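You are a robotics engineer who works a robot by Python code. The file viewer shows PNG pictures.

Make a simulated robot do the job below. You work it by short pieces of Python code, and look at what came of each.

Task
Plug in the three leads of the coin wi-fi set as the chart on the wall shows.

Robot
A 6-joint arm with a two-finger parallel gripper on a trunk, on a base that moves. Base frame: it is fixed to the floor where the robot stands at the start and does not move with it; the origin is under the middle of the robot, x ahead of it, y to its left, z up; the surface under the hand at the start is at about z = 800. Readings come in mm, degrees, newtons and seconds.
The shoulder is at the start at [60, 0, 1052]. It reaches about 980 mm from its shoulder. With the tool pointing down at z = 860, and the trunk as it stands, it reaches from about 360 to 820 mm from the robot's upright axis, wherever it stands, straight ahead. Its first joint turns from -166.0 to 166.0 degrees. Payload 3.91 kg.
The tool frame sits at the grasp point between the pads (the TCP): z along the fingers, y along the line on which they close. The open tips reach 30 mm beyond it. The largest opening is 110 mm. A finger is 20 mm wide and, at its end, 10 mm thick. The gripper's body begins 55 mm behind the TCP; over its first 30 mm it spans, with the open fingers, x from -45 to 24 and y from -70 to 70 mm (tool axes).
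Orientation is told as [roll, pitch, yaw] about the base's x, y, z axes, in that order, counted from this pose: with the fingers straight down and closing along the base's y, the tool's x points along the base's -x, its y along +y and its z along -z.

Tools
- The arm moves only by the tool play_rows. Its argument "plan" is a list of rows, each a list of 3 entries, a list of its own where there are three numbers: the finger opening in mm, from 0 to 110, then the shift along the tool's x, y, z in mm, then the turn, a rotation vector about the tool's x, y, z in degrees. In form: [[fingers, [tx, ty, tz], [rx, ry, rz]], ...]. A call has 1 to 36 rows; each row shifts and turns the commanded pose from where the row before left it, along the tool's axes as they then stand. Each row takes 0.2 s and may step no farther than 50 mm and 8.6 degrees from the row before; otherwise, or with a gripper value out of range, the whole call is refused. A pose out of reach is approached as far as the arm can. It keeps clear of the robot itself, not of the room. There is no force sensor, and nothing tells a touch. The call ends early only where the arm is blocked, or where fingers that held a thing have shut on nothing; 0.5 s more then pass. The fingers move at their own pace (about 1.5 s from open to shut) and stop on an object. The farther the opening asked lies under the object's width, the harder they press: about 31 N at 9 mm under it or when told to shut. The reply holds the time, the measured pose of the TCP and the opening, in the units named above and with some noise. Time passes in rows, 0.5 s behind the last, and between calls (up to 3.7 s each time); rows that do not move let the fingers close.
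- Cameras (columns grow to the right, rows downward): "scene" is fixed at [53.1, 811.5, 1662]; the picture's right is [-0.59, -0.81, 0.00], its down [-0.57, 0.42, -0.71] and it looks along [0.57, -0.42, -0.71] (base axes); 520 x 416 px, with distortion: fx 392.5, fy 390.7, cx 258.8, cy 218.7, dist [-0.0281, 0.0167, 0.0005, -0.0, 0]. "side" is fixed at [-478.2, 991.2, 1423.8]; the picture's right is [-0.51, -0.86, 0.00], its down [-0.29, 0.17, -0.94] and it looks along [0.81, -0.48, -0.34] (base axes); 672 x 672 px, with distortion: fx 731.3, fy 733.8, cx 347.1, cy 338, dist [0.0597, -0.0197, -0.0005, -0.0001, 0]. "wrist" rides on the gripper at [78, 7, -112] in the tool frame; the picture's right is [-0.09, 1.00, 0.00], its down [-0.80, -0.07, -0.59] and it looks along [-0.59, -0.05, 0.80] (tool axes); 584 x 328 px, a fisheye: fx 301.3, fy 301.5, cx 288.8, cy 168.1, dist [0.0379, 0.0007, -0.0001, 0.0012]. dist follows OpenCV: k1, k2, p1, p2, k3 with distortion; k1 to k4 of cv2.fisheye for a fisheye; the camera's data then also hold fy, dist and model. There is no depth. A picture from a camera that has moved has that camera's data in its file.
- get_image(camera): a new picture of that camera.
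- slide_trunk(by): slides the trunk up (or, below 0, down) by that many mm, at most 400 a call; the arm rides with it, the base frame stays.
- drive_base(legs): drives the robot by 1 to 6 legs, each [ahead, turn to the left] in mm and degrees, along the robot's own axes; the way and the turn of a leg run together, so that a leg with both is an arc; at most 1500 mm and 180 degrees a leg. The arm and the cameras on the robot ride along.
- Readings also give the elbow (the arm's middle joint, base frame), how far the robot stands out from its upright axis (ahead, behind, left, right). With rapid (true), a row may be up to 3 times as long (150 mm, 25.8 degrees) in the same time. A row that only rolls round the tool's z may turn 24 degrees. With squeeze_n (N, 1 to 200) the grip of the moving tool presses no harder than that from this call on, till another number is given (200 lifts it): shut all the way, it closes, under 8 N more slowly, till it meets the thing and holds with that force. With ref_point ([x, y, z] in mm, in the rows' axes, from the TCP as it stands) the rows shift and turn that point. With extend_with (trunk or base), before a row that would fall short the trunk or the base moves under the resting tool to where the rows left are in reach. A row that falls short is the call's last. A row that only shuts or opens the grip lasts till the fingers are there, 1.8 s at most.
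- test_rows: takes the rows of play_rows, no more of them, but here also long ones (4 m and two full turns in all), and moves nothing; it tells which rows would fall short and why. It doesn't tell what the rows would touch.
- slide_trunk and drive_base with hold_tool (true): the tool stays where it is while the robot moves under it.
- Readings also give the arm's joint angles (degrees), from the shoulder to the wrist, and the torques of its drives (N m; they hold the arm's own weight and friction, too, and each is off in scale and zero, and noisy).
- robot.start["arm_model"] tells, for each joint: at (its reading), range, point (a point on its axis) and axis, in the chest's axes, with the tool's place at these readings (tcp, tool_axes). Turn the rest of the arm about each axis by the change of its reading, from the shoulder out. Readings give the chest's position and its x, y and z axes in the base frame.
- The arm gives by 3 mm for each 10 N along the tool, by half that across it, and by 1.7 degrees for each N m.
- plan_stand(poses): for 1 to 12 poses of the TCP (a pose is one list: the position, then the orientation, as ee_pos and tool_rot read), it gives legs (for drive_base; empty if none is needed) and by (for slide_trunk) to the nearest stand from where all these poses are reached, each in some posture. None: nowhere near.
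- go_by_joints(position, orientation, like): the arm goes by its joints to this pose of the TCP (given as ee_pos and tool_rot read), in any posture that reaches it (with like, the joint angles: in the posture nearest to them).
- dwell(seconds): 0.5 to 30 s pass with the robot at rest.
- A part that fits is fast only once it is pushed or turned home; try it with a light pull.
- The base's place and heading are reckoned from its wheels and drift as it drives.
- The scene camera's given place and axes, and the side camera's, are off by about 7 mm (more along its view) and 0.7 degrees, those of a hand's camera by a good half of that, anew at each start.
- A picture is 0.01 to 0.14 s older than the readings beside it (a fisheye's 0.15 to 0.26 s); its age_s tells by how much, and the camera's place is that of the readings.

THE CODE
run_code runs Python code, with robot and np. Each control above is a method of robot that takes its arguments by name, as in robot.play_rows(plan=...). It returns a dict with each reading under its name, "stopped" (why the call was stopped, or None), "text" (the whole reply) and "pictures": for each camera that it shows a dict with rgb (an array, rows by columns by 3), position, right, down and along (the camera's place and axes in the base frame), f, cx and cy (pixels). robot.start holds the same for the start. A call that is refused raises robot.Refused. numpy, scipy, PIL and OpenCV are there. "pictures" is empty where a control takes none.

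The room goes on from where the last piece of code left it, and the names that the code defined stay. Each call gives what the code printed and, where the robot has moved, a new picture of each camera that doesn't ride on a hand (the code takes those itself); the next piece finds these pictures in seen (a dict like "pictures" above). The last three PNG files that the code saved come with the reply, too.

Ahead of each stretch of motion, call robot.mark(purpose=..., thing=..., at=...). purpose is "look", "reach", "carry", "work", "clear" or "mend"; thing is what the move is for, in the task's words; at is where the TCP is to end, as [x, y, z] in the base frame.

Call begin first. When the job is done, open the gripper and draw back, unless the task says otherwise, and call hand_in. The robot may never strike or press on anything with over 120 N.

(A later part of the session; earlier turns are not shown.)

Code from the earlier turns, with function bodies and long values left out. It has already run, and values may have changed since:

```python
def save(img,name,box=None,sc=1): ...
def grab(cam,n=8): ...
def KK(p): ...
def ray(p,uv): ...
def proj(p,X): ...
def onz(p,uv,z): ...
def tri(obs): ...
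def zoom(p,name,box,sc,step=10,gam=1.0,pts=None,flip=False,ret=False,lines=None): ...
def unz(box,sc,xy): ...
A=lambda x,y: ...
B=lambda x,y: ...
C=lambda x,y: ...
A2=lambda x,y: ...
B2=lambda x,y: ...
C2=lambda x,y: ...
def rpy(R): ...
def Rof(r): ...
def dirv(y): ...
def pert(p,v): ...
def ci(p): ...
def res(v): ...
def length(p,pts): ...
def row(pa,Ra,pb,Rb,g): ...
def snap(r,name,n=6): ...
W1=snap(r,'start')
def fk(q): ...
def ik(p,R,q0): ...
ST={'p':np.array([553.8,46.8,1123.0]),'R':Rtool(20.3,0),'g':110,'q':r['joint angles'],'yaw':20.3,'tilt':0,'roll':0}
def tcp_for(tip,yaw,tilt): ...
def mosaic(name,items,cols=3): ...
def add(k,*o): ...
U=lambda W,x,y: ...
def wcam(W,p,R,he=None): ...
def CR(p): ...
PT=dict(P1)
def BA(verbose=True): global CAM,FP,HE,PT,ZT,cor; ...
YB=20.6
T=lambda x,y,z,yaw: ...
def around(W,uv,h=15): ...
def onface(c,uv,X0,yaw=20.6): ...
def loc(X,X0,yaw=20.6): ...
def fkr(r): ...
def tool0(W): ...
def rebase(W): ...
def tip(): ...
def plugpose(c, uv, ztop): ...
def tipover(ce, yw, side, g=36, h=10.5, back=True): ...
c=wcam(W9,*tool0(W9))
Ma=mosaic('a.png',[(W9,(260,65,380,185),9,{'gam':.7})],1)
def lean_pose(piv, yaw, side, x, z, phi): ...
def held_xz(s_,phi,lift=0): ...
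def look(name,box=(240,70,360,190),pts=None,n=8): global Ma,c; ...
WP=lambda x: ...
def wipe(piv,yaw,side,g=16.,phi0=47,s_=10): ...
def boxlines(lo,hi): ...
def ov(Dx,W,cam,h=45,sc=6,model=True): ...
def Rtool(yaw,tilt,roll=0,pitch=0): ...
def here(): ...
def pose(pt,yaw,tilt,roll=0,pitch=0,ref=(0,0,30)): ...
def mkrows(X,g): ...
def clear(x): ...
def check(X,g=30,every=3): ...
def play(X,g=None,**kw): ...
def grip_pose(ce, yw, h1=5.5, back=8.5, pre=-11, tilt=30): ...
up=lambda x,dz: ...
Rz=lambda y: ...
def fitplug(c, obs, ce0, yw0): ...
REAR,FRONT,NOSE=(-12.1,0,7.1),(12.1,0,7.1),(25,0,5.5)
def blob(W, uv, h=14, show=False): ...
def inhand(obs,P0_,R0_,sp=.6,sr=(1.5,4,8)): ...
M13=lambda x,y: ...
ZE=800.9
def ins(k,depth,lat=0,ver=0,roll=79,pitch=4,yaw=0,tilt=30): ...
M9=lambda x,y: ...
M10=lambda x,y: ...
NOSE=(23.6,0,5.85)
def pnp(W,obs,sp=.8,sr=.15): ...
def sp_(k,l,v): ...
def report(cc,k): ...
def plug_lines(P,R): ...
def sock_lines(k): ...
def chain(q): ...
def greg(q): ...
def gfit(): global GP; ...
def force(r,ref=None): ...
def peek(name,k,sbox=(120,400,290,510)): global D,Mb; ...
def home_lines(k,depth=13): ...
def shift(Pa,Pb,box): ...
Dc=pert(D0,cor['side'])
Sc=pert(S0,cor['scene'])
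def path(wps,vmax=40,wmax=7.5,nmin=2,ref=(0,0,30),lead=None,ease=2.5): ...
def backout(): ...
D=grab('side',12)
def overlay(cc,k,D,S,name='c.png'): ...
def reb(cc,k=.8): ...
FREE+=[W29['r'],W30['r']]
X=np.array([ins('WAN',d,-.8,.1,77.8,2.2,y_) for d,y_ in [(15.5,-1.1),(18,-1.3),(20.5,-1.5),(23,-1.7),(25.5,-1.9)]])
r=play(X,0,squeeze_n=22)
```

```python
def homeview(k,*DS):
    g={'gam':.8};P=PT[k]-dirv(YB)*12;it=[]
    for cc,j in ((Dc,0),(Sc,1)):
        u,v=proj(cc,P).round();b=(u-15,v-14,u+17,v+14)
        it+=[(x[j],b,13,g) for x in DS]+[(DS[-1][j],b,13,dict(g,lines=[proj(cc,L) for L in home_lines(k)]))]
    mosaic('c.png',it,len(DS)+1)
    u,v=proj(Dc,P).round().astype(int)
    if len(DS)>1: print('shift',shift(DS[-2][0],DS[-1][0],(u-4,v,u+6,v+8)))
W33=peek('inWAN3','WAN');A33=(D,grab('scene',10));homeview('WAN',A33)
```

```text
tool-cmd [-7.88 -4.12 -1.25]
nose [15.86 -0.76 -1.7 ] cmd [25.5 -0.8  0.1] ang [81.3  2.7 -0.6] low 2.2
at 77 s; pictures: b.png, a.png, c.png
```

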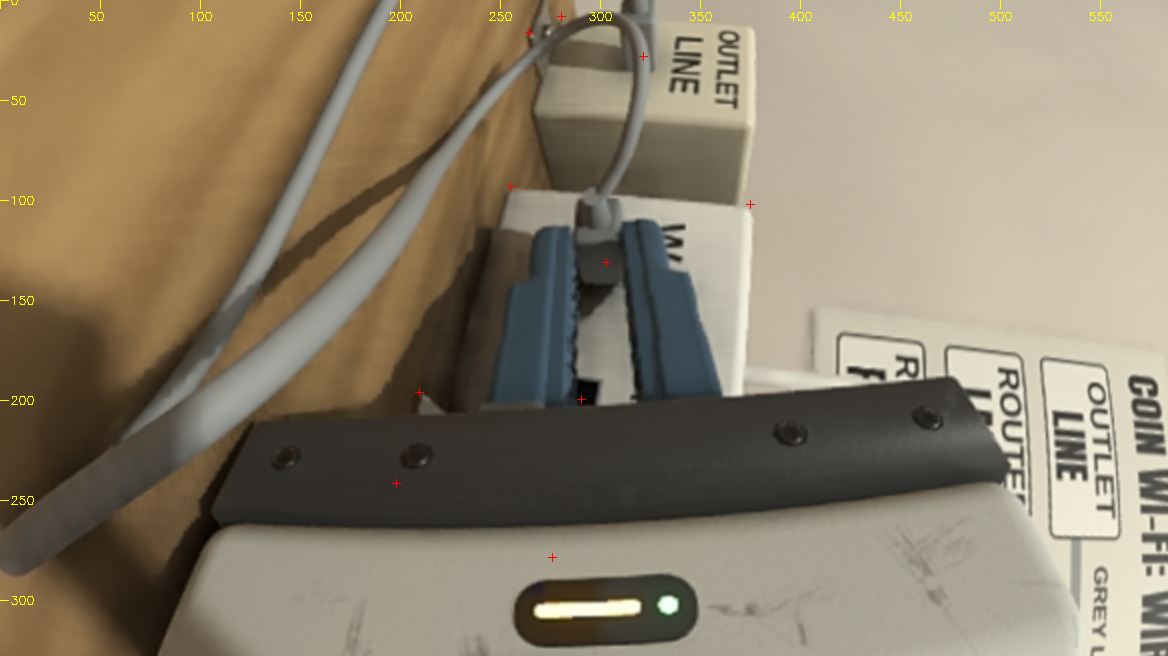

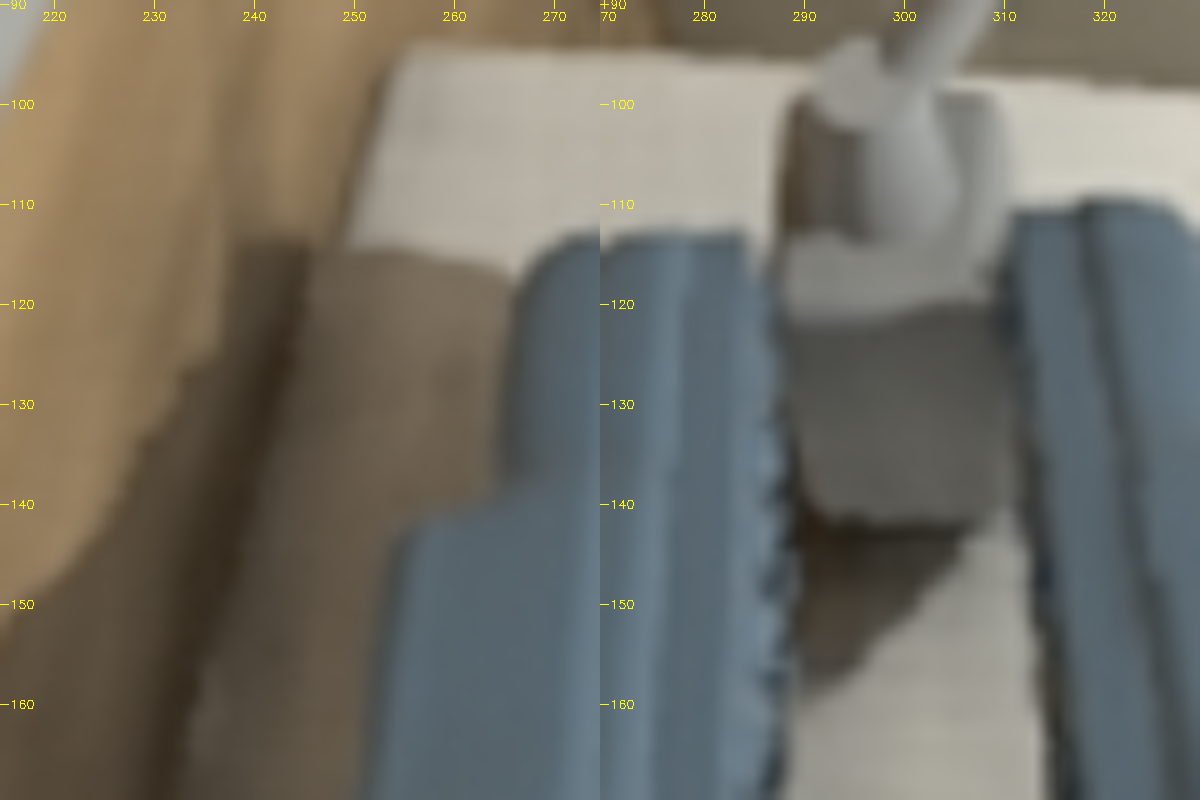

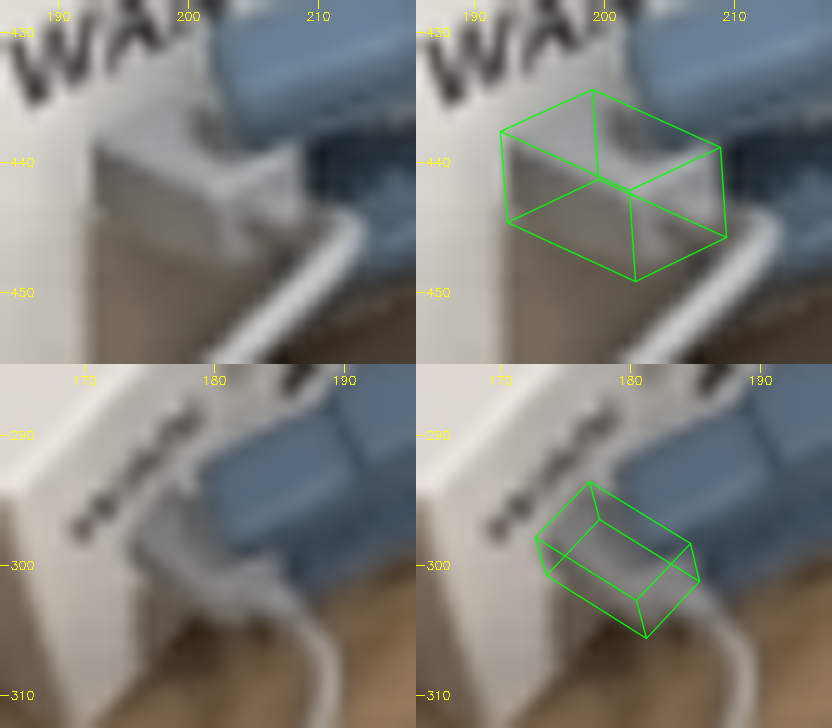

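```python
X=np.array([ins('WAN',d,-1.,.1,ro,p_,y_) for d,ro,p_,y_ in [(26.5,77.5,1.5,-2),(28,77.2,1,-2.2),(29,77.2,1,-2.3)]])
r=play(X,0,squeeze_n=26);force(r)
```

```text
t 78.1 stopped None rows 3 open 12.5 cmd [599.21 618.83 846.37  18.3   30.    77.2    1.  ] 
 meas-cmd [-9.31 -4.33 -0.27] [-0.02  0.3   1.62] fk-cmd [-10.79  -4.89  -1.45] 
 q [-19.0, 45.5, 0.0, 97.0, 126.4, 51.9, -65.2] tq [9.37, -25.73, -0.38, -13.41, 4.18, -1.16, -0.1] chest z 903.9
force on hand (in,left,up) [-26.6  -2.6   1.2] dtq [ 8.45 -0.81 -7.82  3.66 -2.13 -0.04] misfit [-0.1 -0.1  0.2  0.2  0.1  1.1]
at 78 s; pictures: scene, side
```

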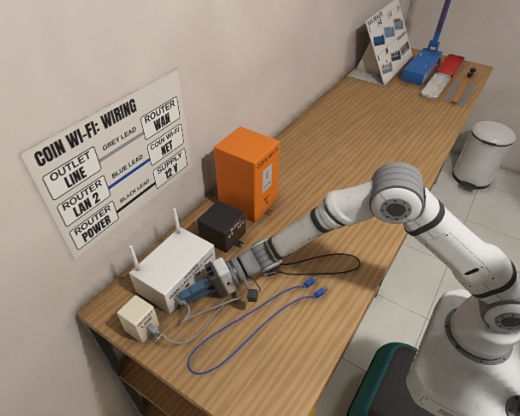

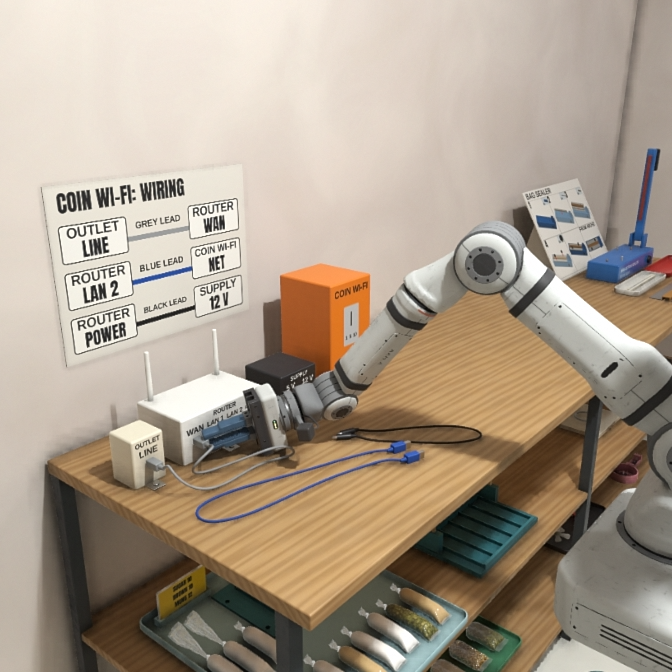

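```python
W34=peek('inWAN4','WAN');A34=(D,grab('scene',10));homeview('WAN',A33,A34)
```

```text
tool-cmd [-10.58  -4.72  -1.21]
nose [16.52 -0.32 -1.41] cmd [29.  -1.   0.1] ang [80.9  1.4 -0.7] low 0.7
shift [ 0.99 -0.1   0.2 ]
at 78 s; pictures: b.png, a.png, c.png
```

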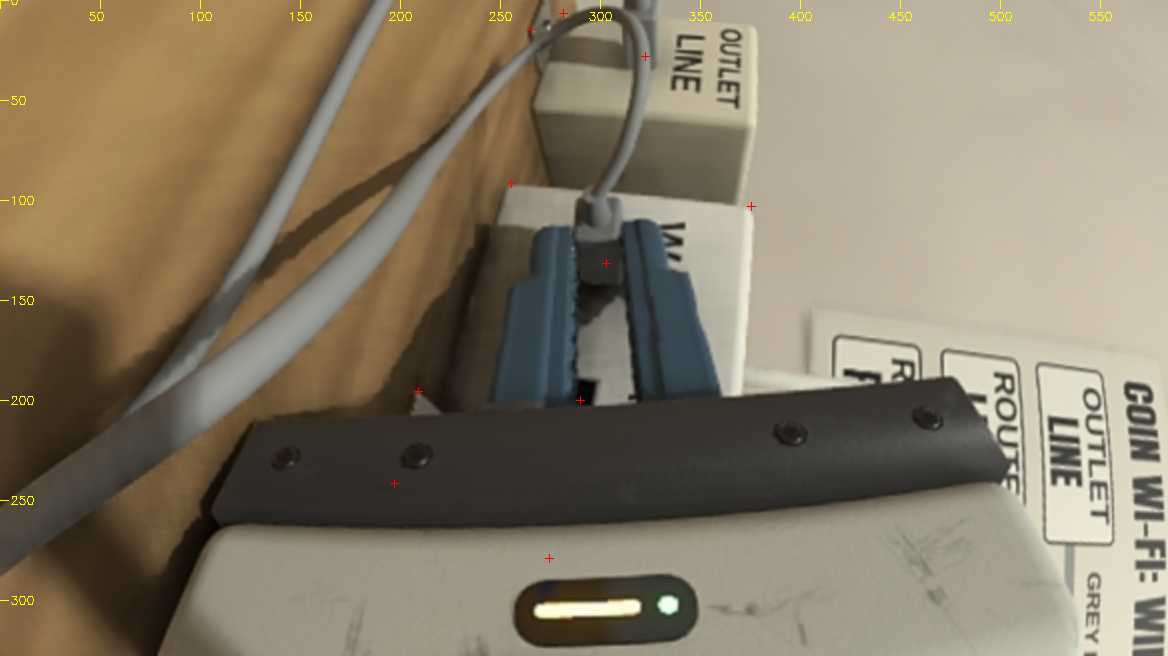

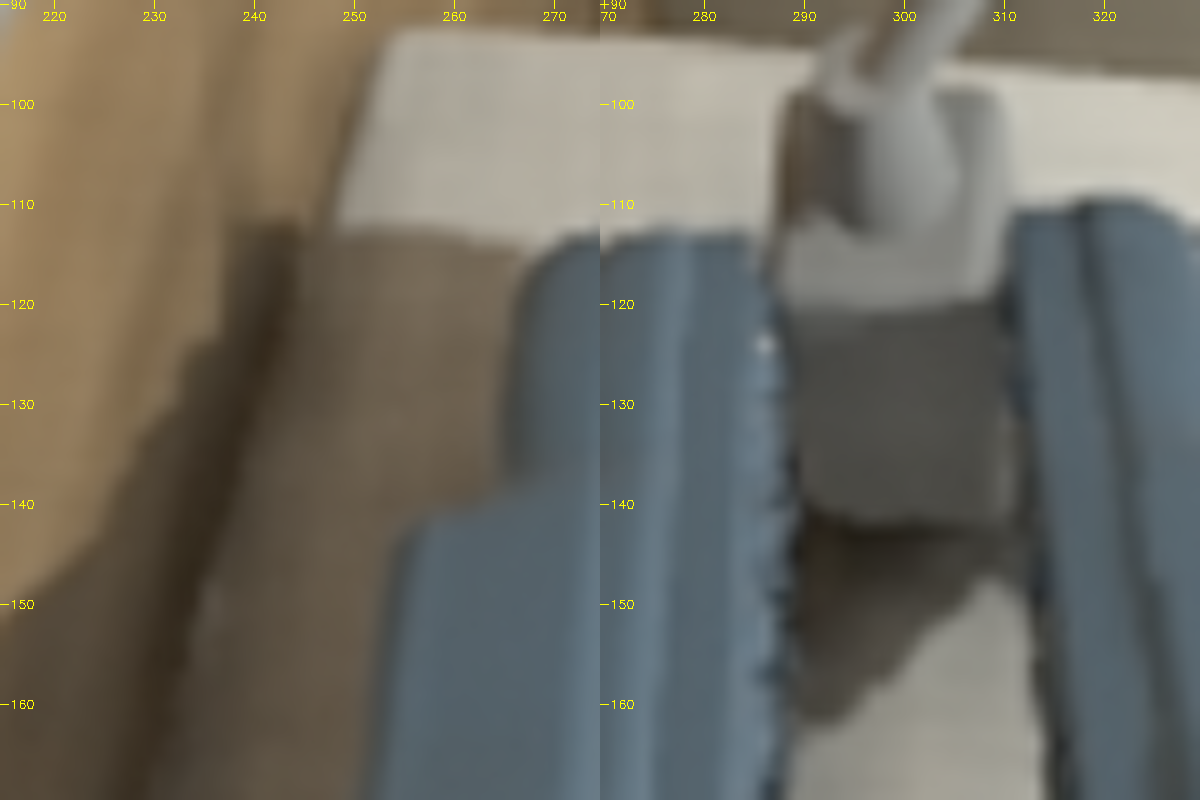

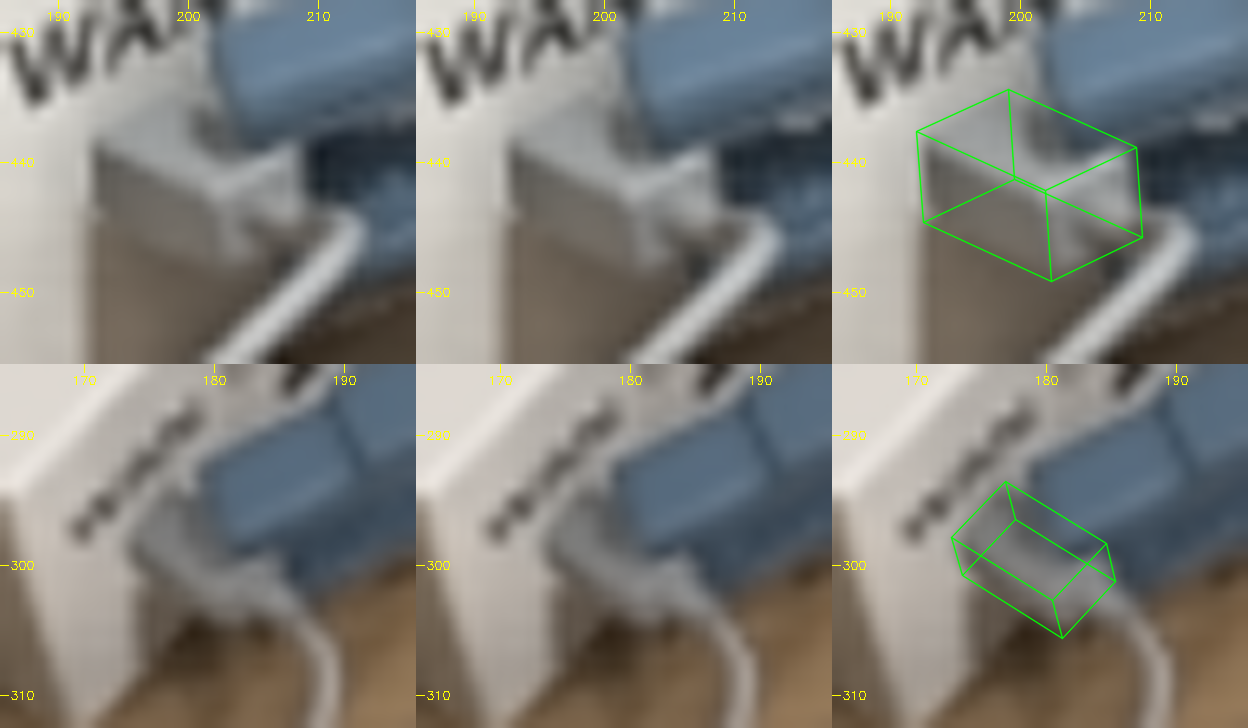

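```python
robot.mark(purpose='work',thing='grey lead, second plug: light pull to check',at=[float(v) for v in ins('WAN',13)[:3].round()])
r=play(np.array([ins('WAN',d,-.7,.1,77.2,1,y_) for d,y_ in [(22.5,-1.5),(17.5,-.8)]]),0);force(r)
r=play(np.array([ins('WAN',d,-.6,.1,77.2,1,y_) for d,y_ in [(16.5,-.7),(15,-.5),(13.5,-.3)]]),0,squeeze_n=5);force(r)
```

```text
t 78.9 stopped None rows 2 open 12.5 cmd [589.51 614.18 846.37  19.8   30.    77.2    1.  ] 
 meas-cmd [-2.21  0.62  0.03] [0.17 0.26 0.14] fk-cmd [-2.44  0.91  0.04] 
 q [-19.1, 45.3, 0.0, 97.6, 127.0, 52.5, -65.9] tq [1.7, -24.52, -0.36, -6.61, 0.75, 0.73, -0.18] chest z 904.5
force on hand (in,left,up) [-2.8 -0.6  0.4] dtq [ 0.78  0.32 -1.05  0.24 -0.25 -0.12] misfit [-0.7 -0.6  1.3  1.4  0.2  2.6]
t 79.7 stopped None rows 3 open 12.8 cmd [586.13 612.58 846.37  20.3   30.    77.2    1.  ] 
 meas-cmd [1.07 1.92 0.23] [ 0.22 -0.05 -0.35] fk-cmd [1.   2.33 1.26] 
 q [-19.1, 45.1, 0.0, 97.8, 127.1, 52.5, -66.3] tq [0.12, -24.05, -0.68, -3.74, -0.38, 1.16, -0.05] chest z 904.5
force on hand (in,left,up) [6.2 2.1 0.3] dtq [-0.8   0.74  1.82 -0.89  0.18  0.01] misfit [-0.8 -0.2  1.6  1.7  0.2  0.3]
at 80 s; pictures: scene, side
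```

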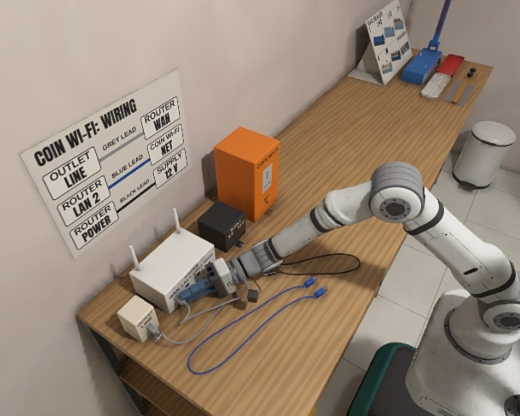

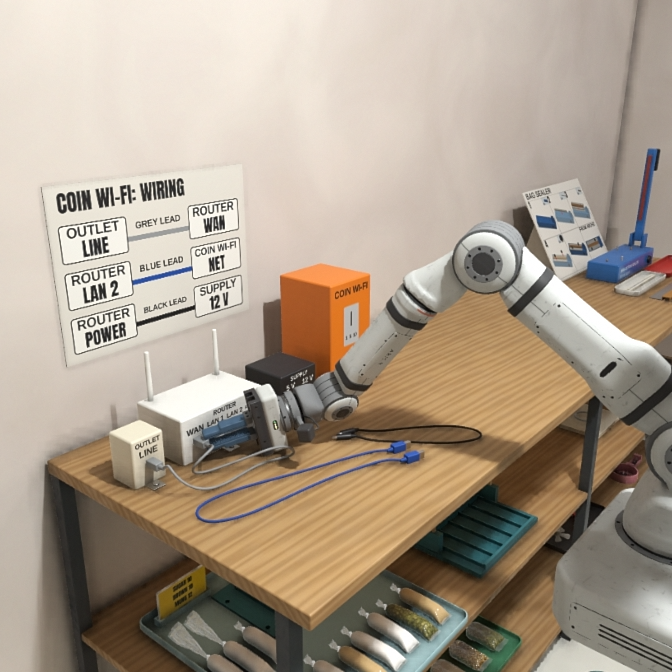

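```python
W35=peek('pullWAN','WAN');A35=(D,grab('scene',10));homeview('WAN',A34,A35)
```

```text
tool-cmd [1.32 1.76 0.33]
nose [15.55  0.32  0.58] cmd [13.5 -0.6  0.1] ang [81.1  0.9 -0.7] low 1.7
shift [0.99 0.2  0.  ]
at 80 s; pictures: b.png, a.png, c.png
```

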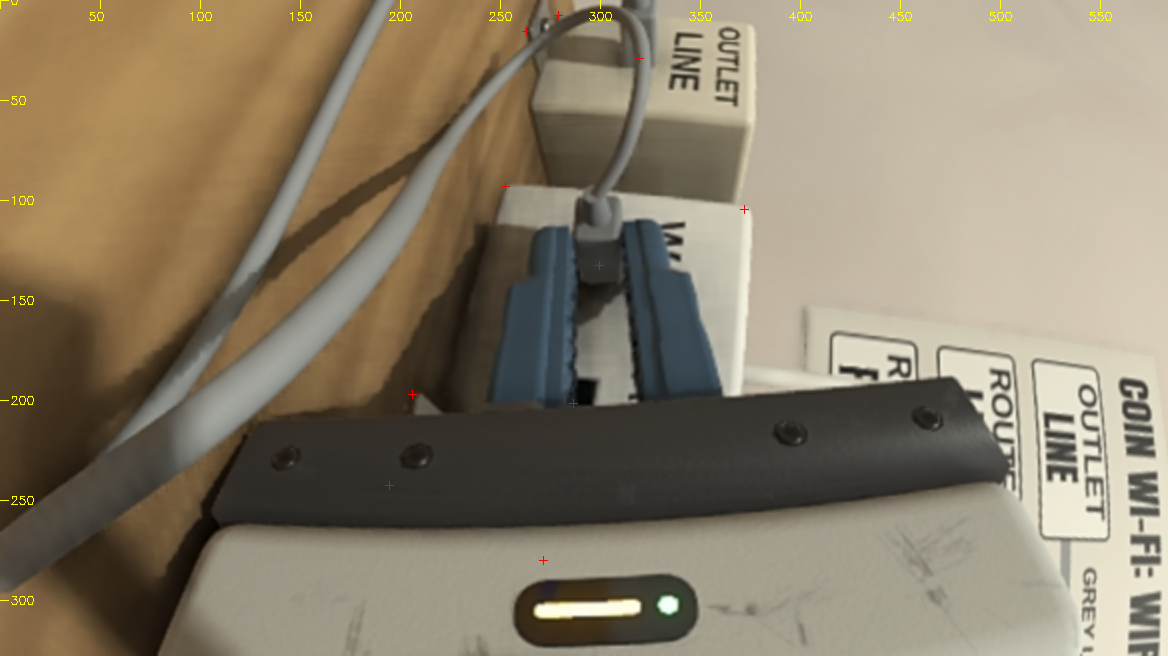

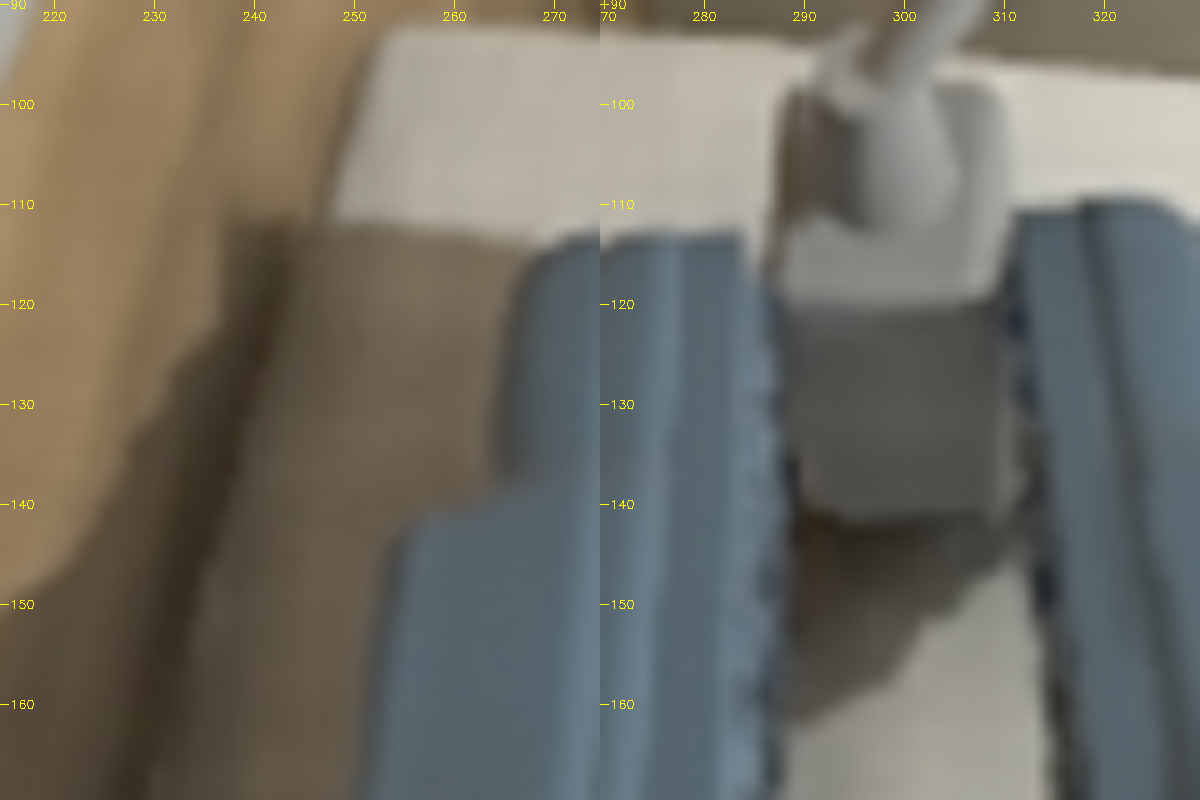

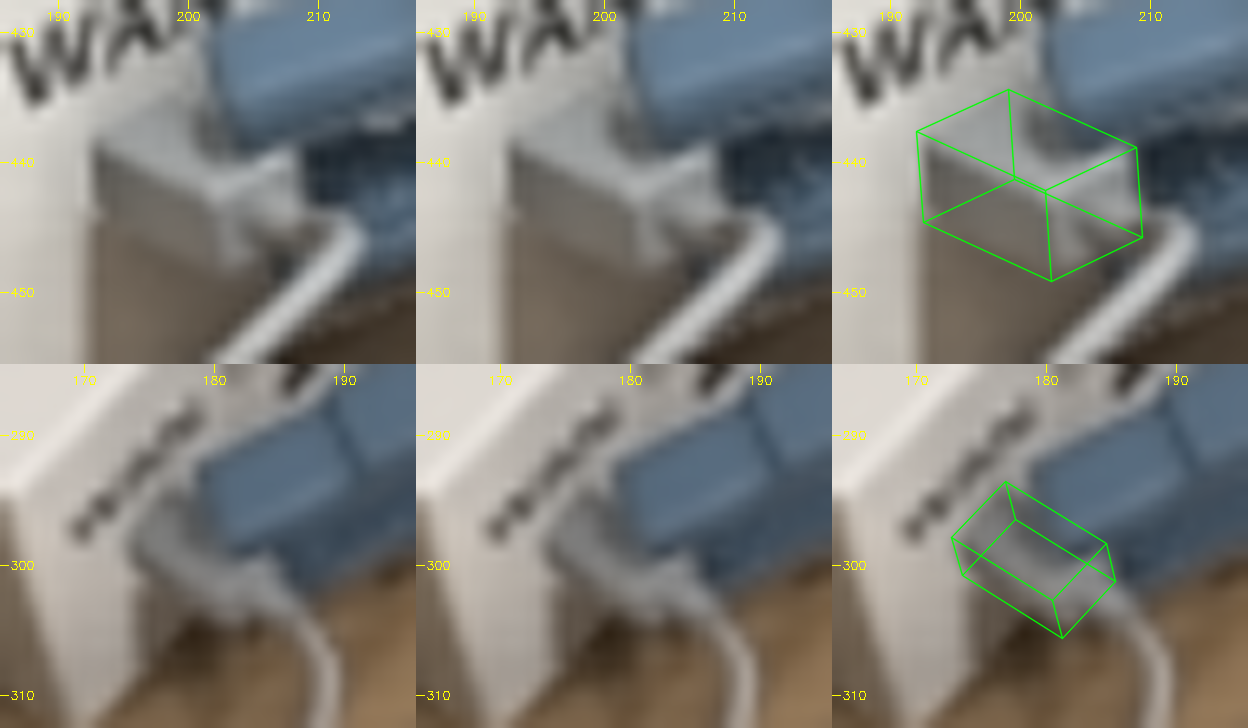

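```python
x0=ins('WAN',16,-.1,.3,77.2,1,-.5)
robot.mark(purpose='clear',thing='grey lead, plug in ROUTER WAN',at=[float(v) for v in ins('WAN',4,-22,8)[:3].round()])
r=play(np.array([x0,x0]),[0,28])
W36=snap(r,'freeWAN');A36=(grab('side',8),grab('scene',8));homeview('WAN',A35,A36)
MA2=lambda x,y:unz((380,435),12,(x-600,y))
ce,yw=fitplug(Dc,[(REAR,MA2(748,125)),(FRONT,MA2(885,85))],PT['b1'],-84)
M1=lambda x,y:unz((465,2),10,(x,y-550))
ce,yw=fitplug(CAM[id(W1)],[(REAR,M1(285,970)),(FRONT,M1(193,898)),(NOSE,M1(133,875))],PT['b1'],-84)
cb2,yb2=fitplug(CAM[id(W1)],[(REAR,M1(392,745)),(FRONT,M1(295,680)),(NOSE,M1(235,648))],PT['b2'],-84)
ce=np.r_[PT['b1'][:2],ZE+7.5];yw=-84
Gp=grip_pose(ce,yw,h1=5.5,back=11)
X=path([ins('WAN',-15,-60,60,58,1,-8,tilt=20),pose([510,470,915],-35,18,15),up(Gp,65)+np.r_[-dirv(yw)*20,0,0,0,0],up(Gp,20)],vmax=36,lead=backout(),ease=3.5);check(X,30,3)
```

```text
t 80.3 stopped None rows 2 open 28.2 cmd [588.14 614.04 846.57  20.1   30.    77.2    1.  ] 
 meas-cmd [-1.14 -0.44  0.33] [-0.14  0.21 -0.09] fk-cmd [-1.32  0.6   0.82] 
 q [-19.1, 45.0, 0.0, 97.7, 126.6, 52.0, -65.6] tq [1.27, -25.02, -0.33, -5.55, 0.43, 0.89, -0.03] chest z 904.5
shift [ 0.99 -0.1  -0.2 ]
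plug [461.22 341.85 -89.24] [-0.  0.  0. -0.]
plug [463.5  336.2  -93.09] [ 0.7  0.1 -0.5  0.5 -0.2 -0.6]
plug [423.76 336.44 -90.51] [ 0.7  0.2 -0.4 -0.  -0.2 -0.2]
0 [587.1 608.3 848.5  20.1  30.   77.2   1. ] [-19.  44.   0.  99. 127.  53. -66.] 0.0 clear 3.7 23 25
3 [585.5 574.3 894.6  17.8  23.6  68.2   1. ] [-16.  36.   0. 100. 108.  46. -53.] 0.0 clear 59.4 99 33
6 [568.8 531.2 928.    5.4  19.2  48.4   0.9] [-18.  24.   0. 104.  76.  25. -22.] 0.0 clear 116.6 191 67
9 [535.6 504.5 937.  -11.   18.4  33.    0.4] [-26.  18.   0. 106.   3.  19.  60.] 0.0 clear 144.4 234 107
12 [506.  479.5 941.8 -28.7  18.   19.4   0. ] [-32.  17.   0. 102. -23.  41.  99.] 0.0 clear 165.3 259 128
15 [486.9 450.5 940.7 -47.   19.4   7.7   0. ] [-34.  20.   0.  97. -24.  62. 114.] 0.0 clear 176.1 265 140
18 [473.7 421.8 930.6 -65.9  24.2  -2.2   0. ] [-33.  25.   0.  92. -20.  78. 126.] 0.0 clear 167.9 251 149
21 [464.4 375.5 899.8 -84.   30.  -11.    0. ] [-28.  29.   0.  93. -15.  87. 134.] 0.0 clear 123.5 207 147
24 [466.5 358.5 858.  -84.   30.  -11.    0. ] [-27.  30.   0.  97. -16.  81. 135.] 0.0 clear 81.8 165 151
every row is in reach
at 80 s; pictures: scene, side, c.png
```

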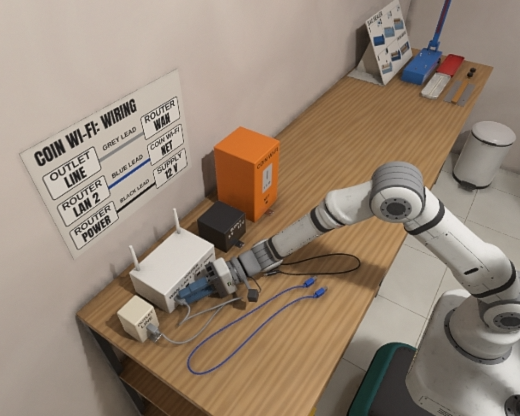

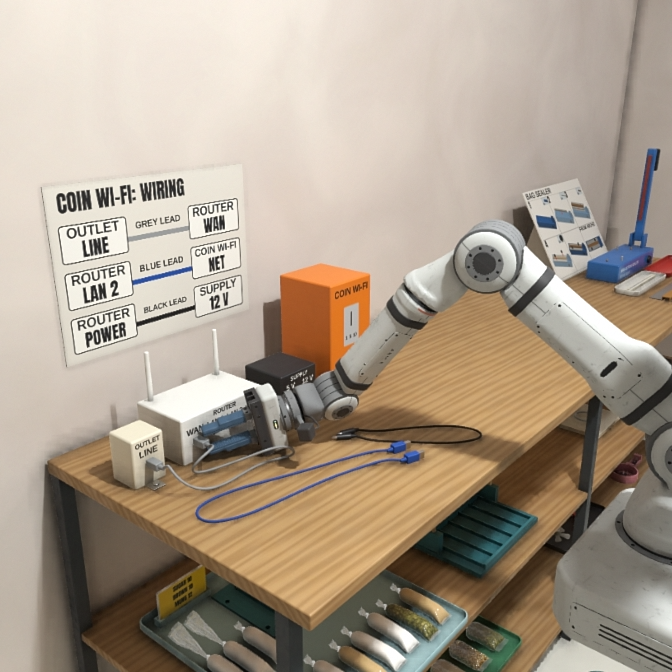

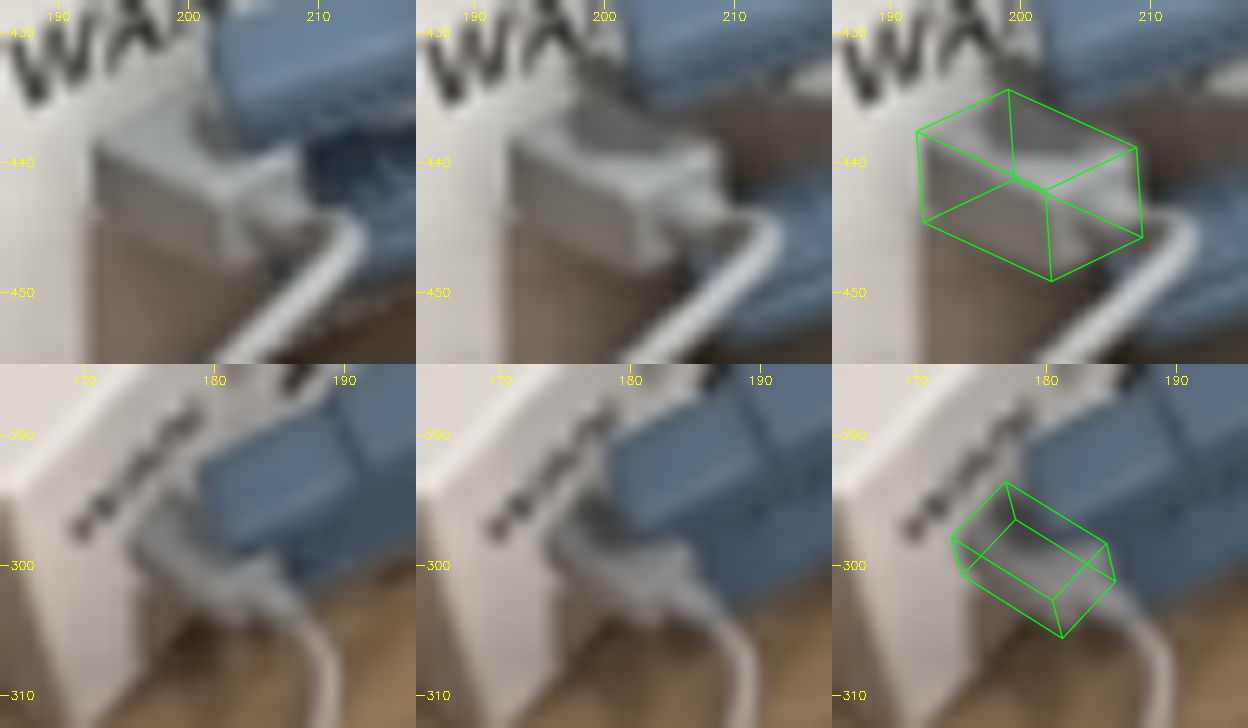

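```python
FREE.append(r)
ce=np.r_[462.5,339,ZE+7.5];yw=-90
Gp=grip_pose(ce,yw,h1=5.5,back=11)
robot.mark(purpose='reach',thing='blue lead, first plug',at=[float(v) for v in Gp[:3].round()])
X=path([ins('WAN',-15,-60,60,58,1,-8,tilt=18),pose([520,470,915],-35,15,15),up(Gp,65)+np.r_[-dirv(yw)*20,0,0,0,0],up(Gp,20)],vmax=36,lead=backout(),ease=3.5)
r=play(X,28,squeeze_n=200)
```

```text
t 85.8 stopped None rows 26 open 28.2 cmd [467.82 356.6  858.04 -90.    30.   -11.     0.  ] 
 meas-cmd [ 0.08 -0.1   0.36] [-0.13  0.2  -0.21] fk-cmd [-1.06  0.48  0.55] 
 q [-25.7, 31.2, 0.0, 96.2, -13.2, 82.2, 138.5] tq [1.22, -21.1, -0.08, -5.58, -0.22, 0.42, -0.08] chest z 904.5
at 86 s; pictures: scene, side
```

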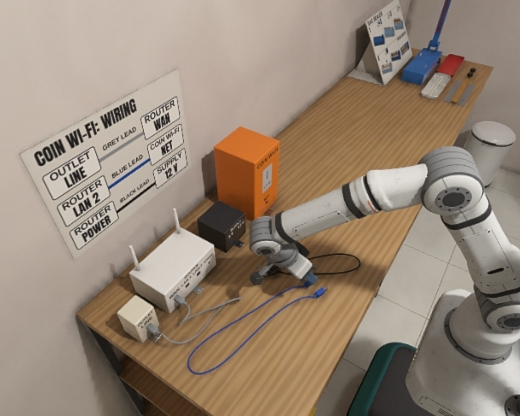

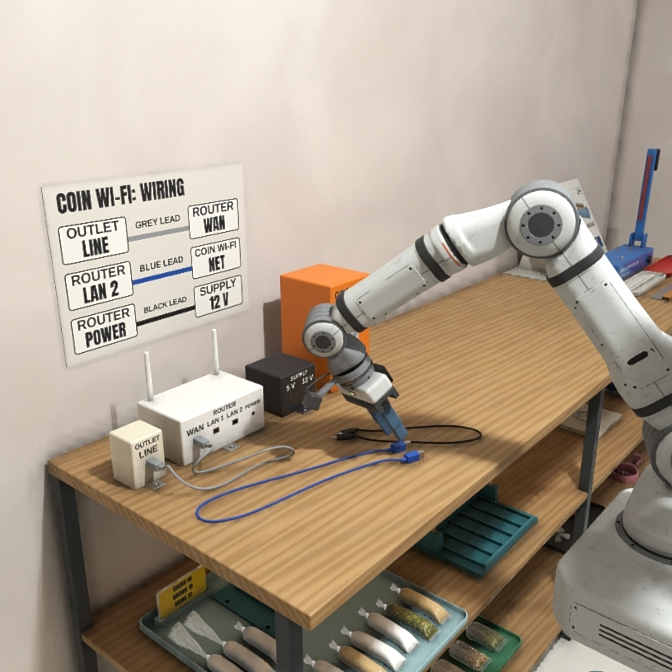

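```python
W37=look('b1near',box=(200,50,350,170));FREE.append(r)
zoom(W37,'c.png',(200,50,350,170),8,gam=.7,lines=[proj(c,L) for L in plug_lines(ce,Rz(yw))])
```

```text
tool-cmd [-0.34  0.58  0.26]
at 86 s; pictures: b.png, a.png, c.png
```

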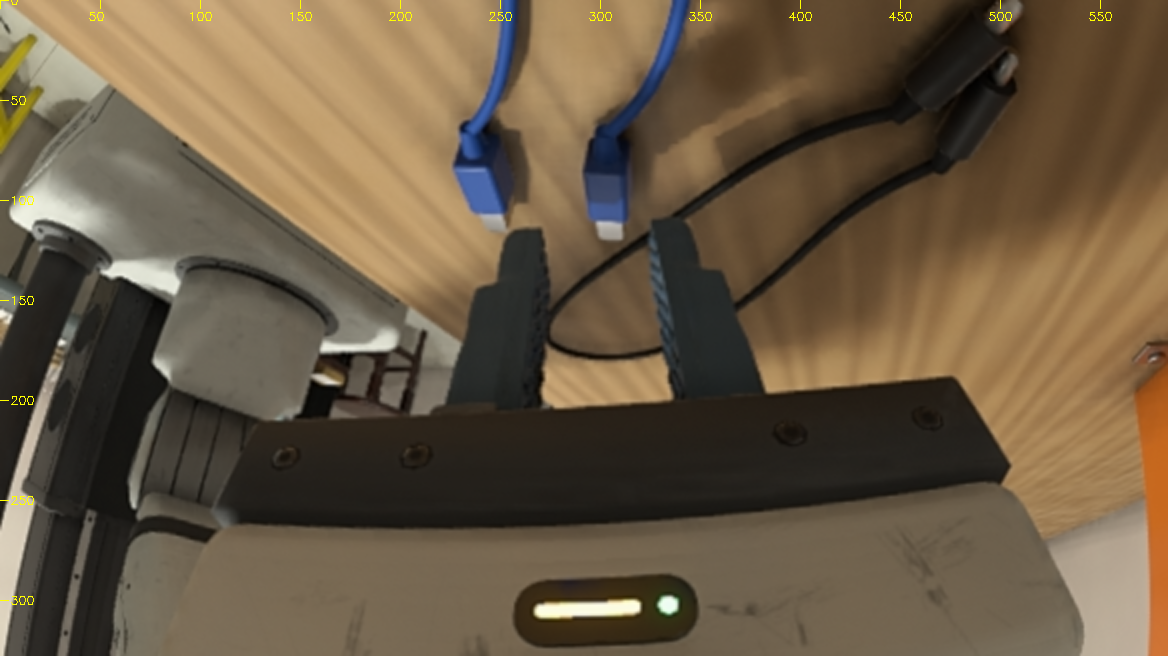

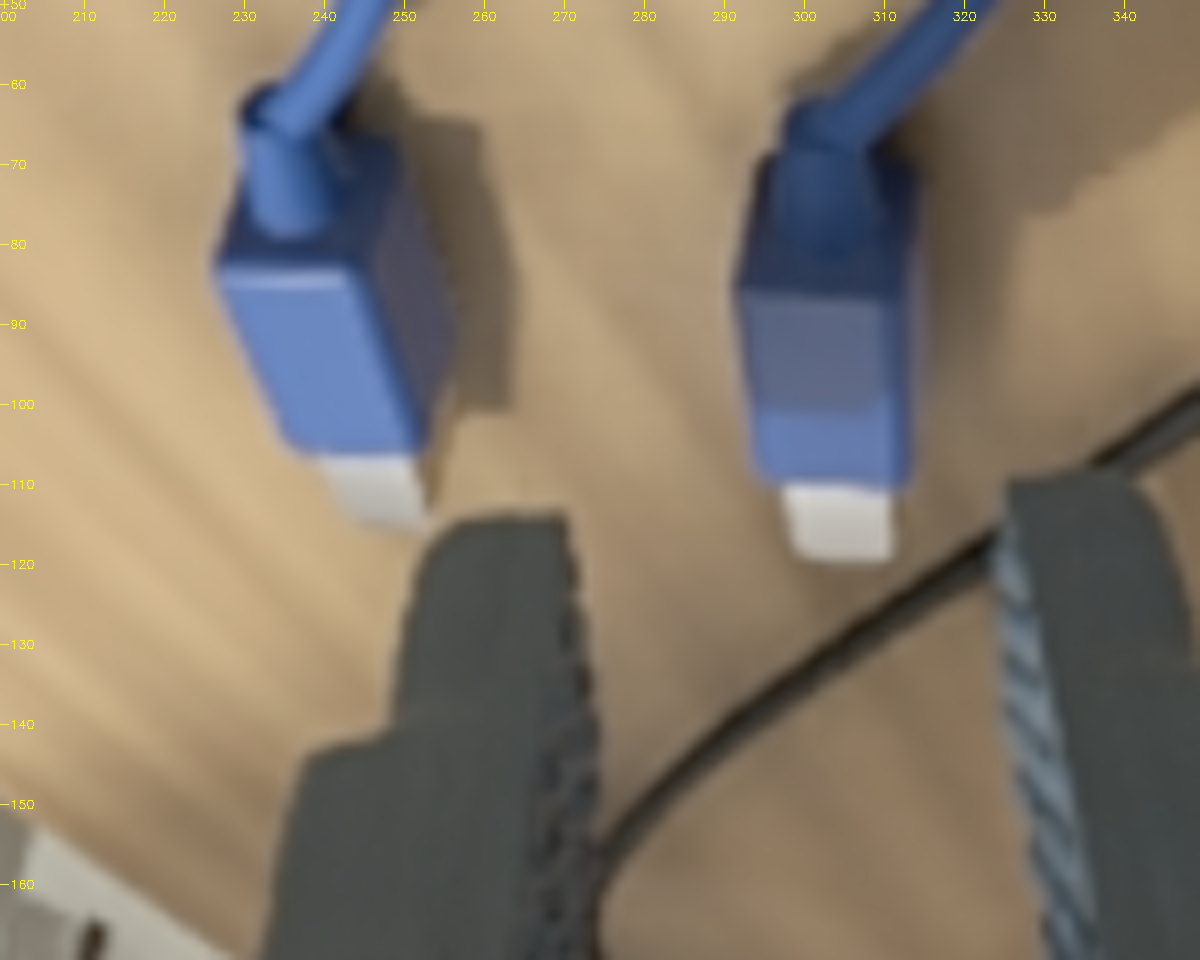

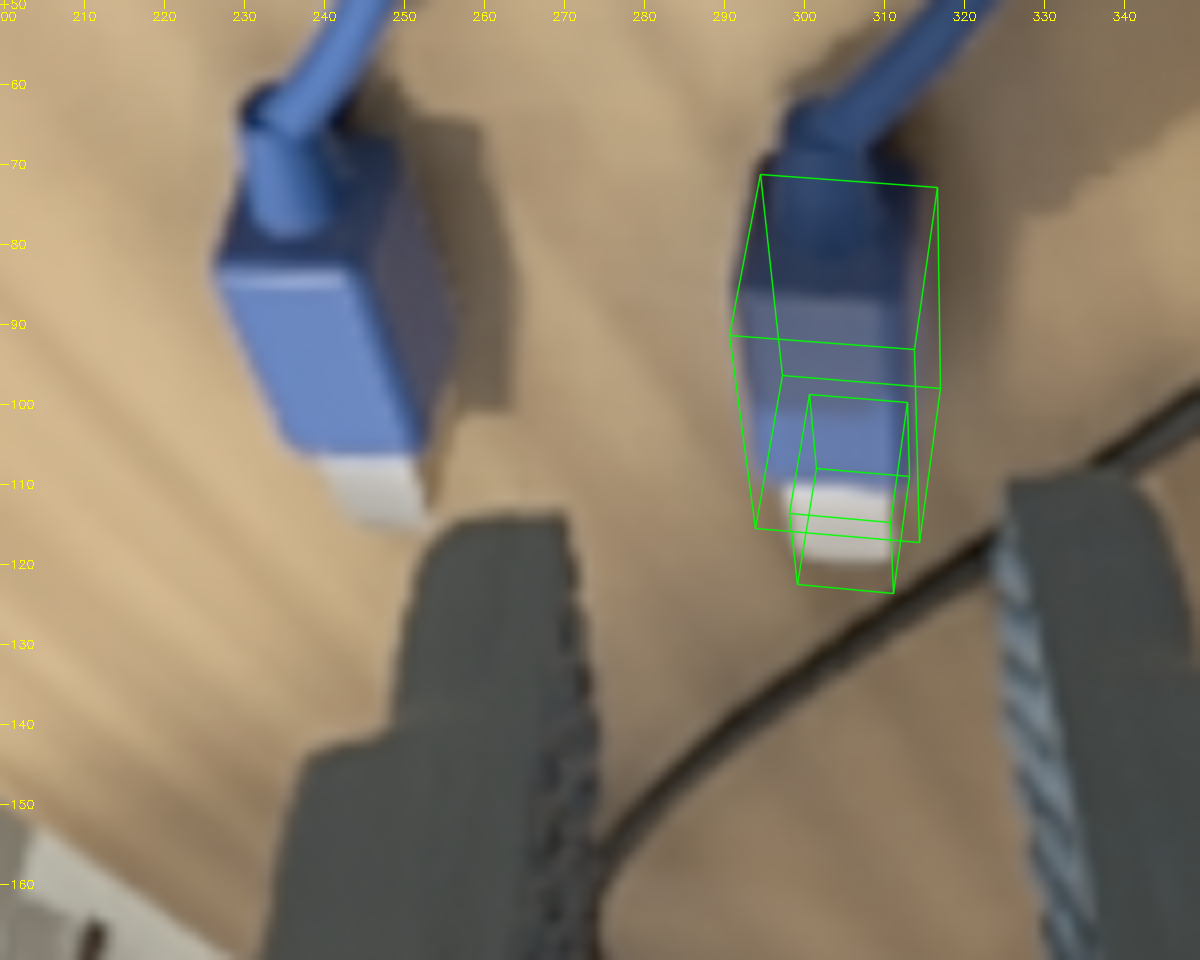

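```python
ZE=799.6
ce,yw=fitplug(c,[(REAR,Ma(816,294)[1]),(FRONT,Ma(834,485)[1]),(NOSE,Ma(843,561)[1])],ce,yw)
cb2,yb2=fitplug(c,[(REAR,Ma(286,270)[1]),(FRONT,Ma(357,455)[1]),(NOSE,Ma(389,526)[1])],cb2,yb2)
ST['p']=ST['p']+0.5*(c['tp']-ST['p'])
Gp=grip_pose(ce,yw,h1=5.8,back=10.5);ZE=800.9
X=path([Gp],vmax=12)
r=play(np.vstack([X,X[-1]]),[22]*len(X)+[0],squeeze_n=14)
```

```text
plug [462.15 342.46 -89.61] [-0.   0.2  0.   0.5  0.  -0.8]
plug [423.5  341.82 -89.96] [-0.   0.1 -0.   0.4  0.  -0.5]
t 88.1 stopped None rows 6 open 12.3 cmd [467.35 359.6  837.04 -89.61  30.   -11.     0.  ] 
 meas-cmd [ 0.25 -0.3   3.06] [-0.14  0.29 -0.15] fk-cmd [-0.09  0.11  2.73] 
 q [-25.9, 32.9, 0.0, 96.6, -13.3, 80.1, 138.6] tq [0.67, -18.75, -0.35, -4.9, -0.01, 0.15, -0.04] chest z 904.5
at 88 s; pictures: scene, side
```

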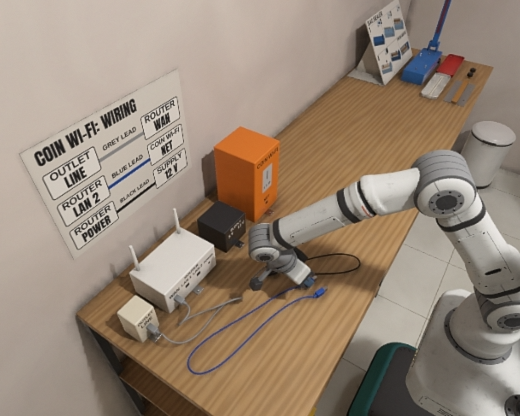

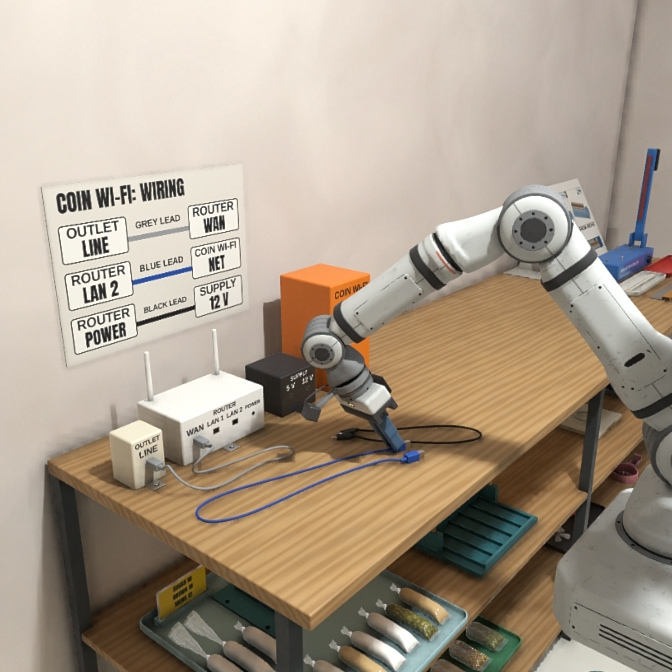

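```python
W38=look('b1grip',box=(240,70,360,190))
zoom(W38,'c.png',(240,70,360,190),8,gam=.7,lines=[proj(c,L) for L in plug_lines(ce,Rz(yw))])
```

```text
tool-cmd [0.37 0.25 3.01]
at 88 s; pictures: b.png, a.png, c.png
```

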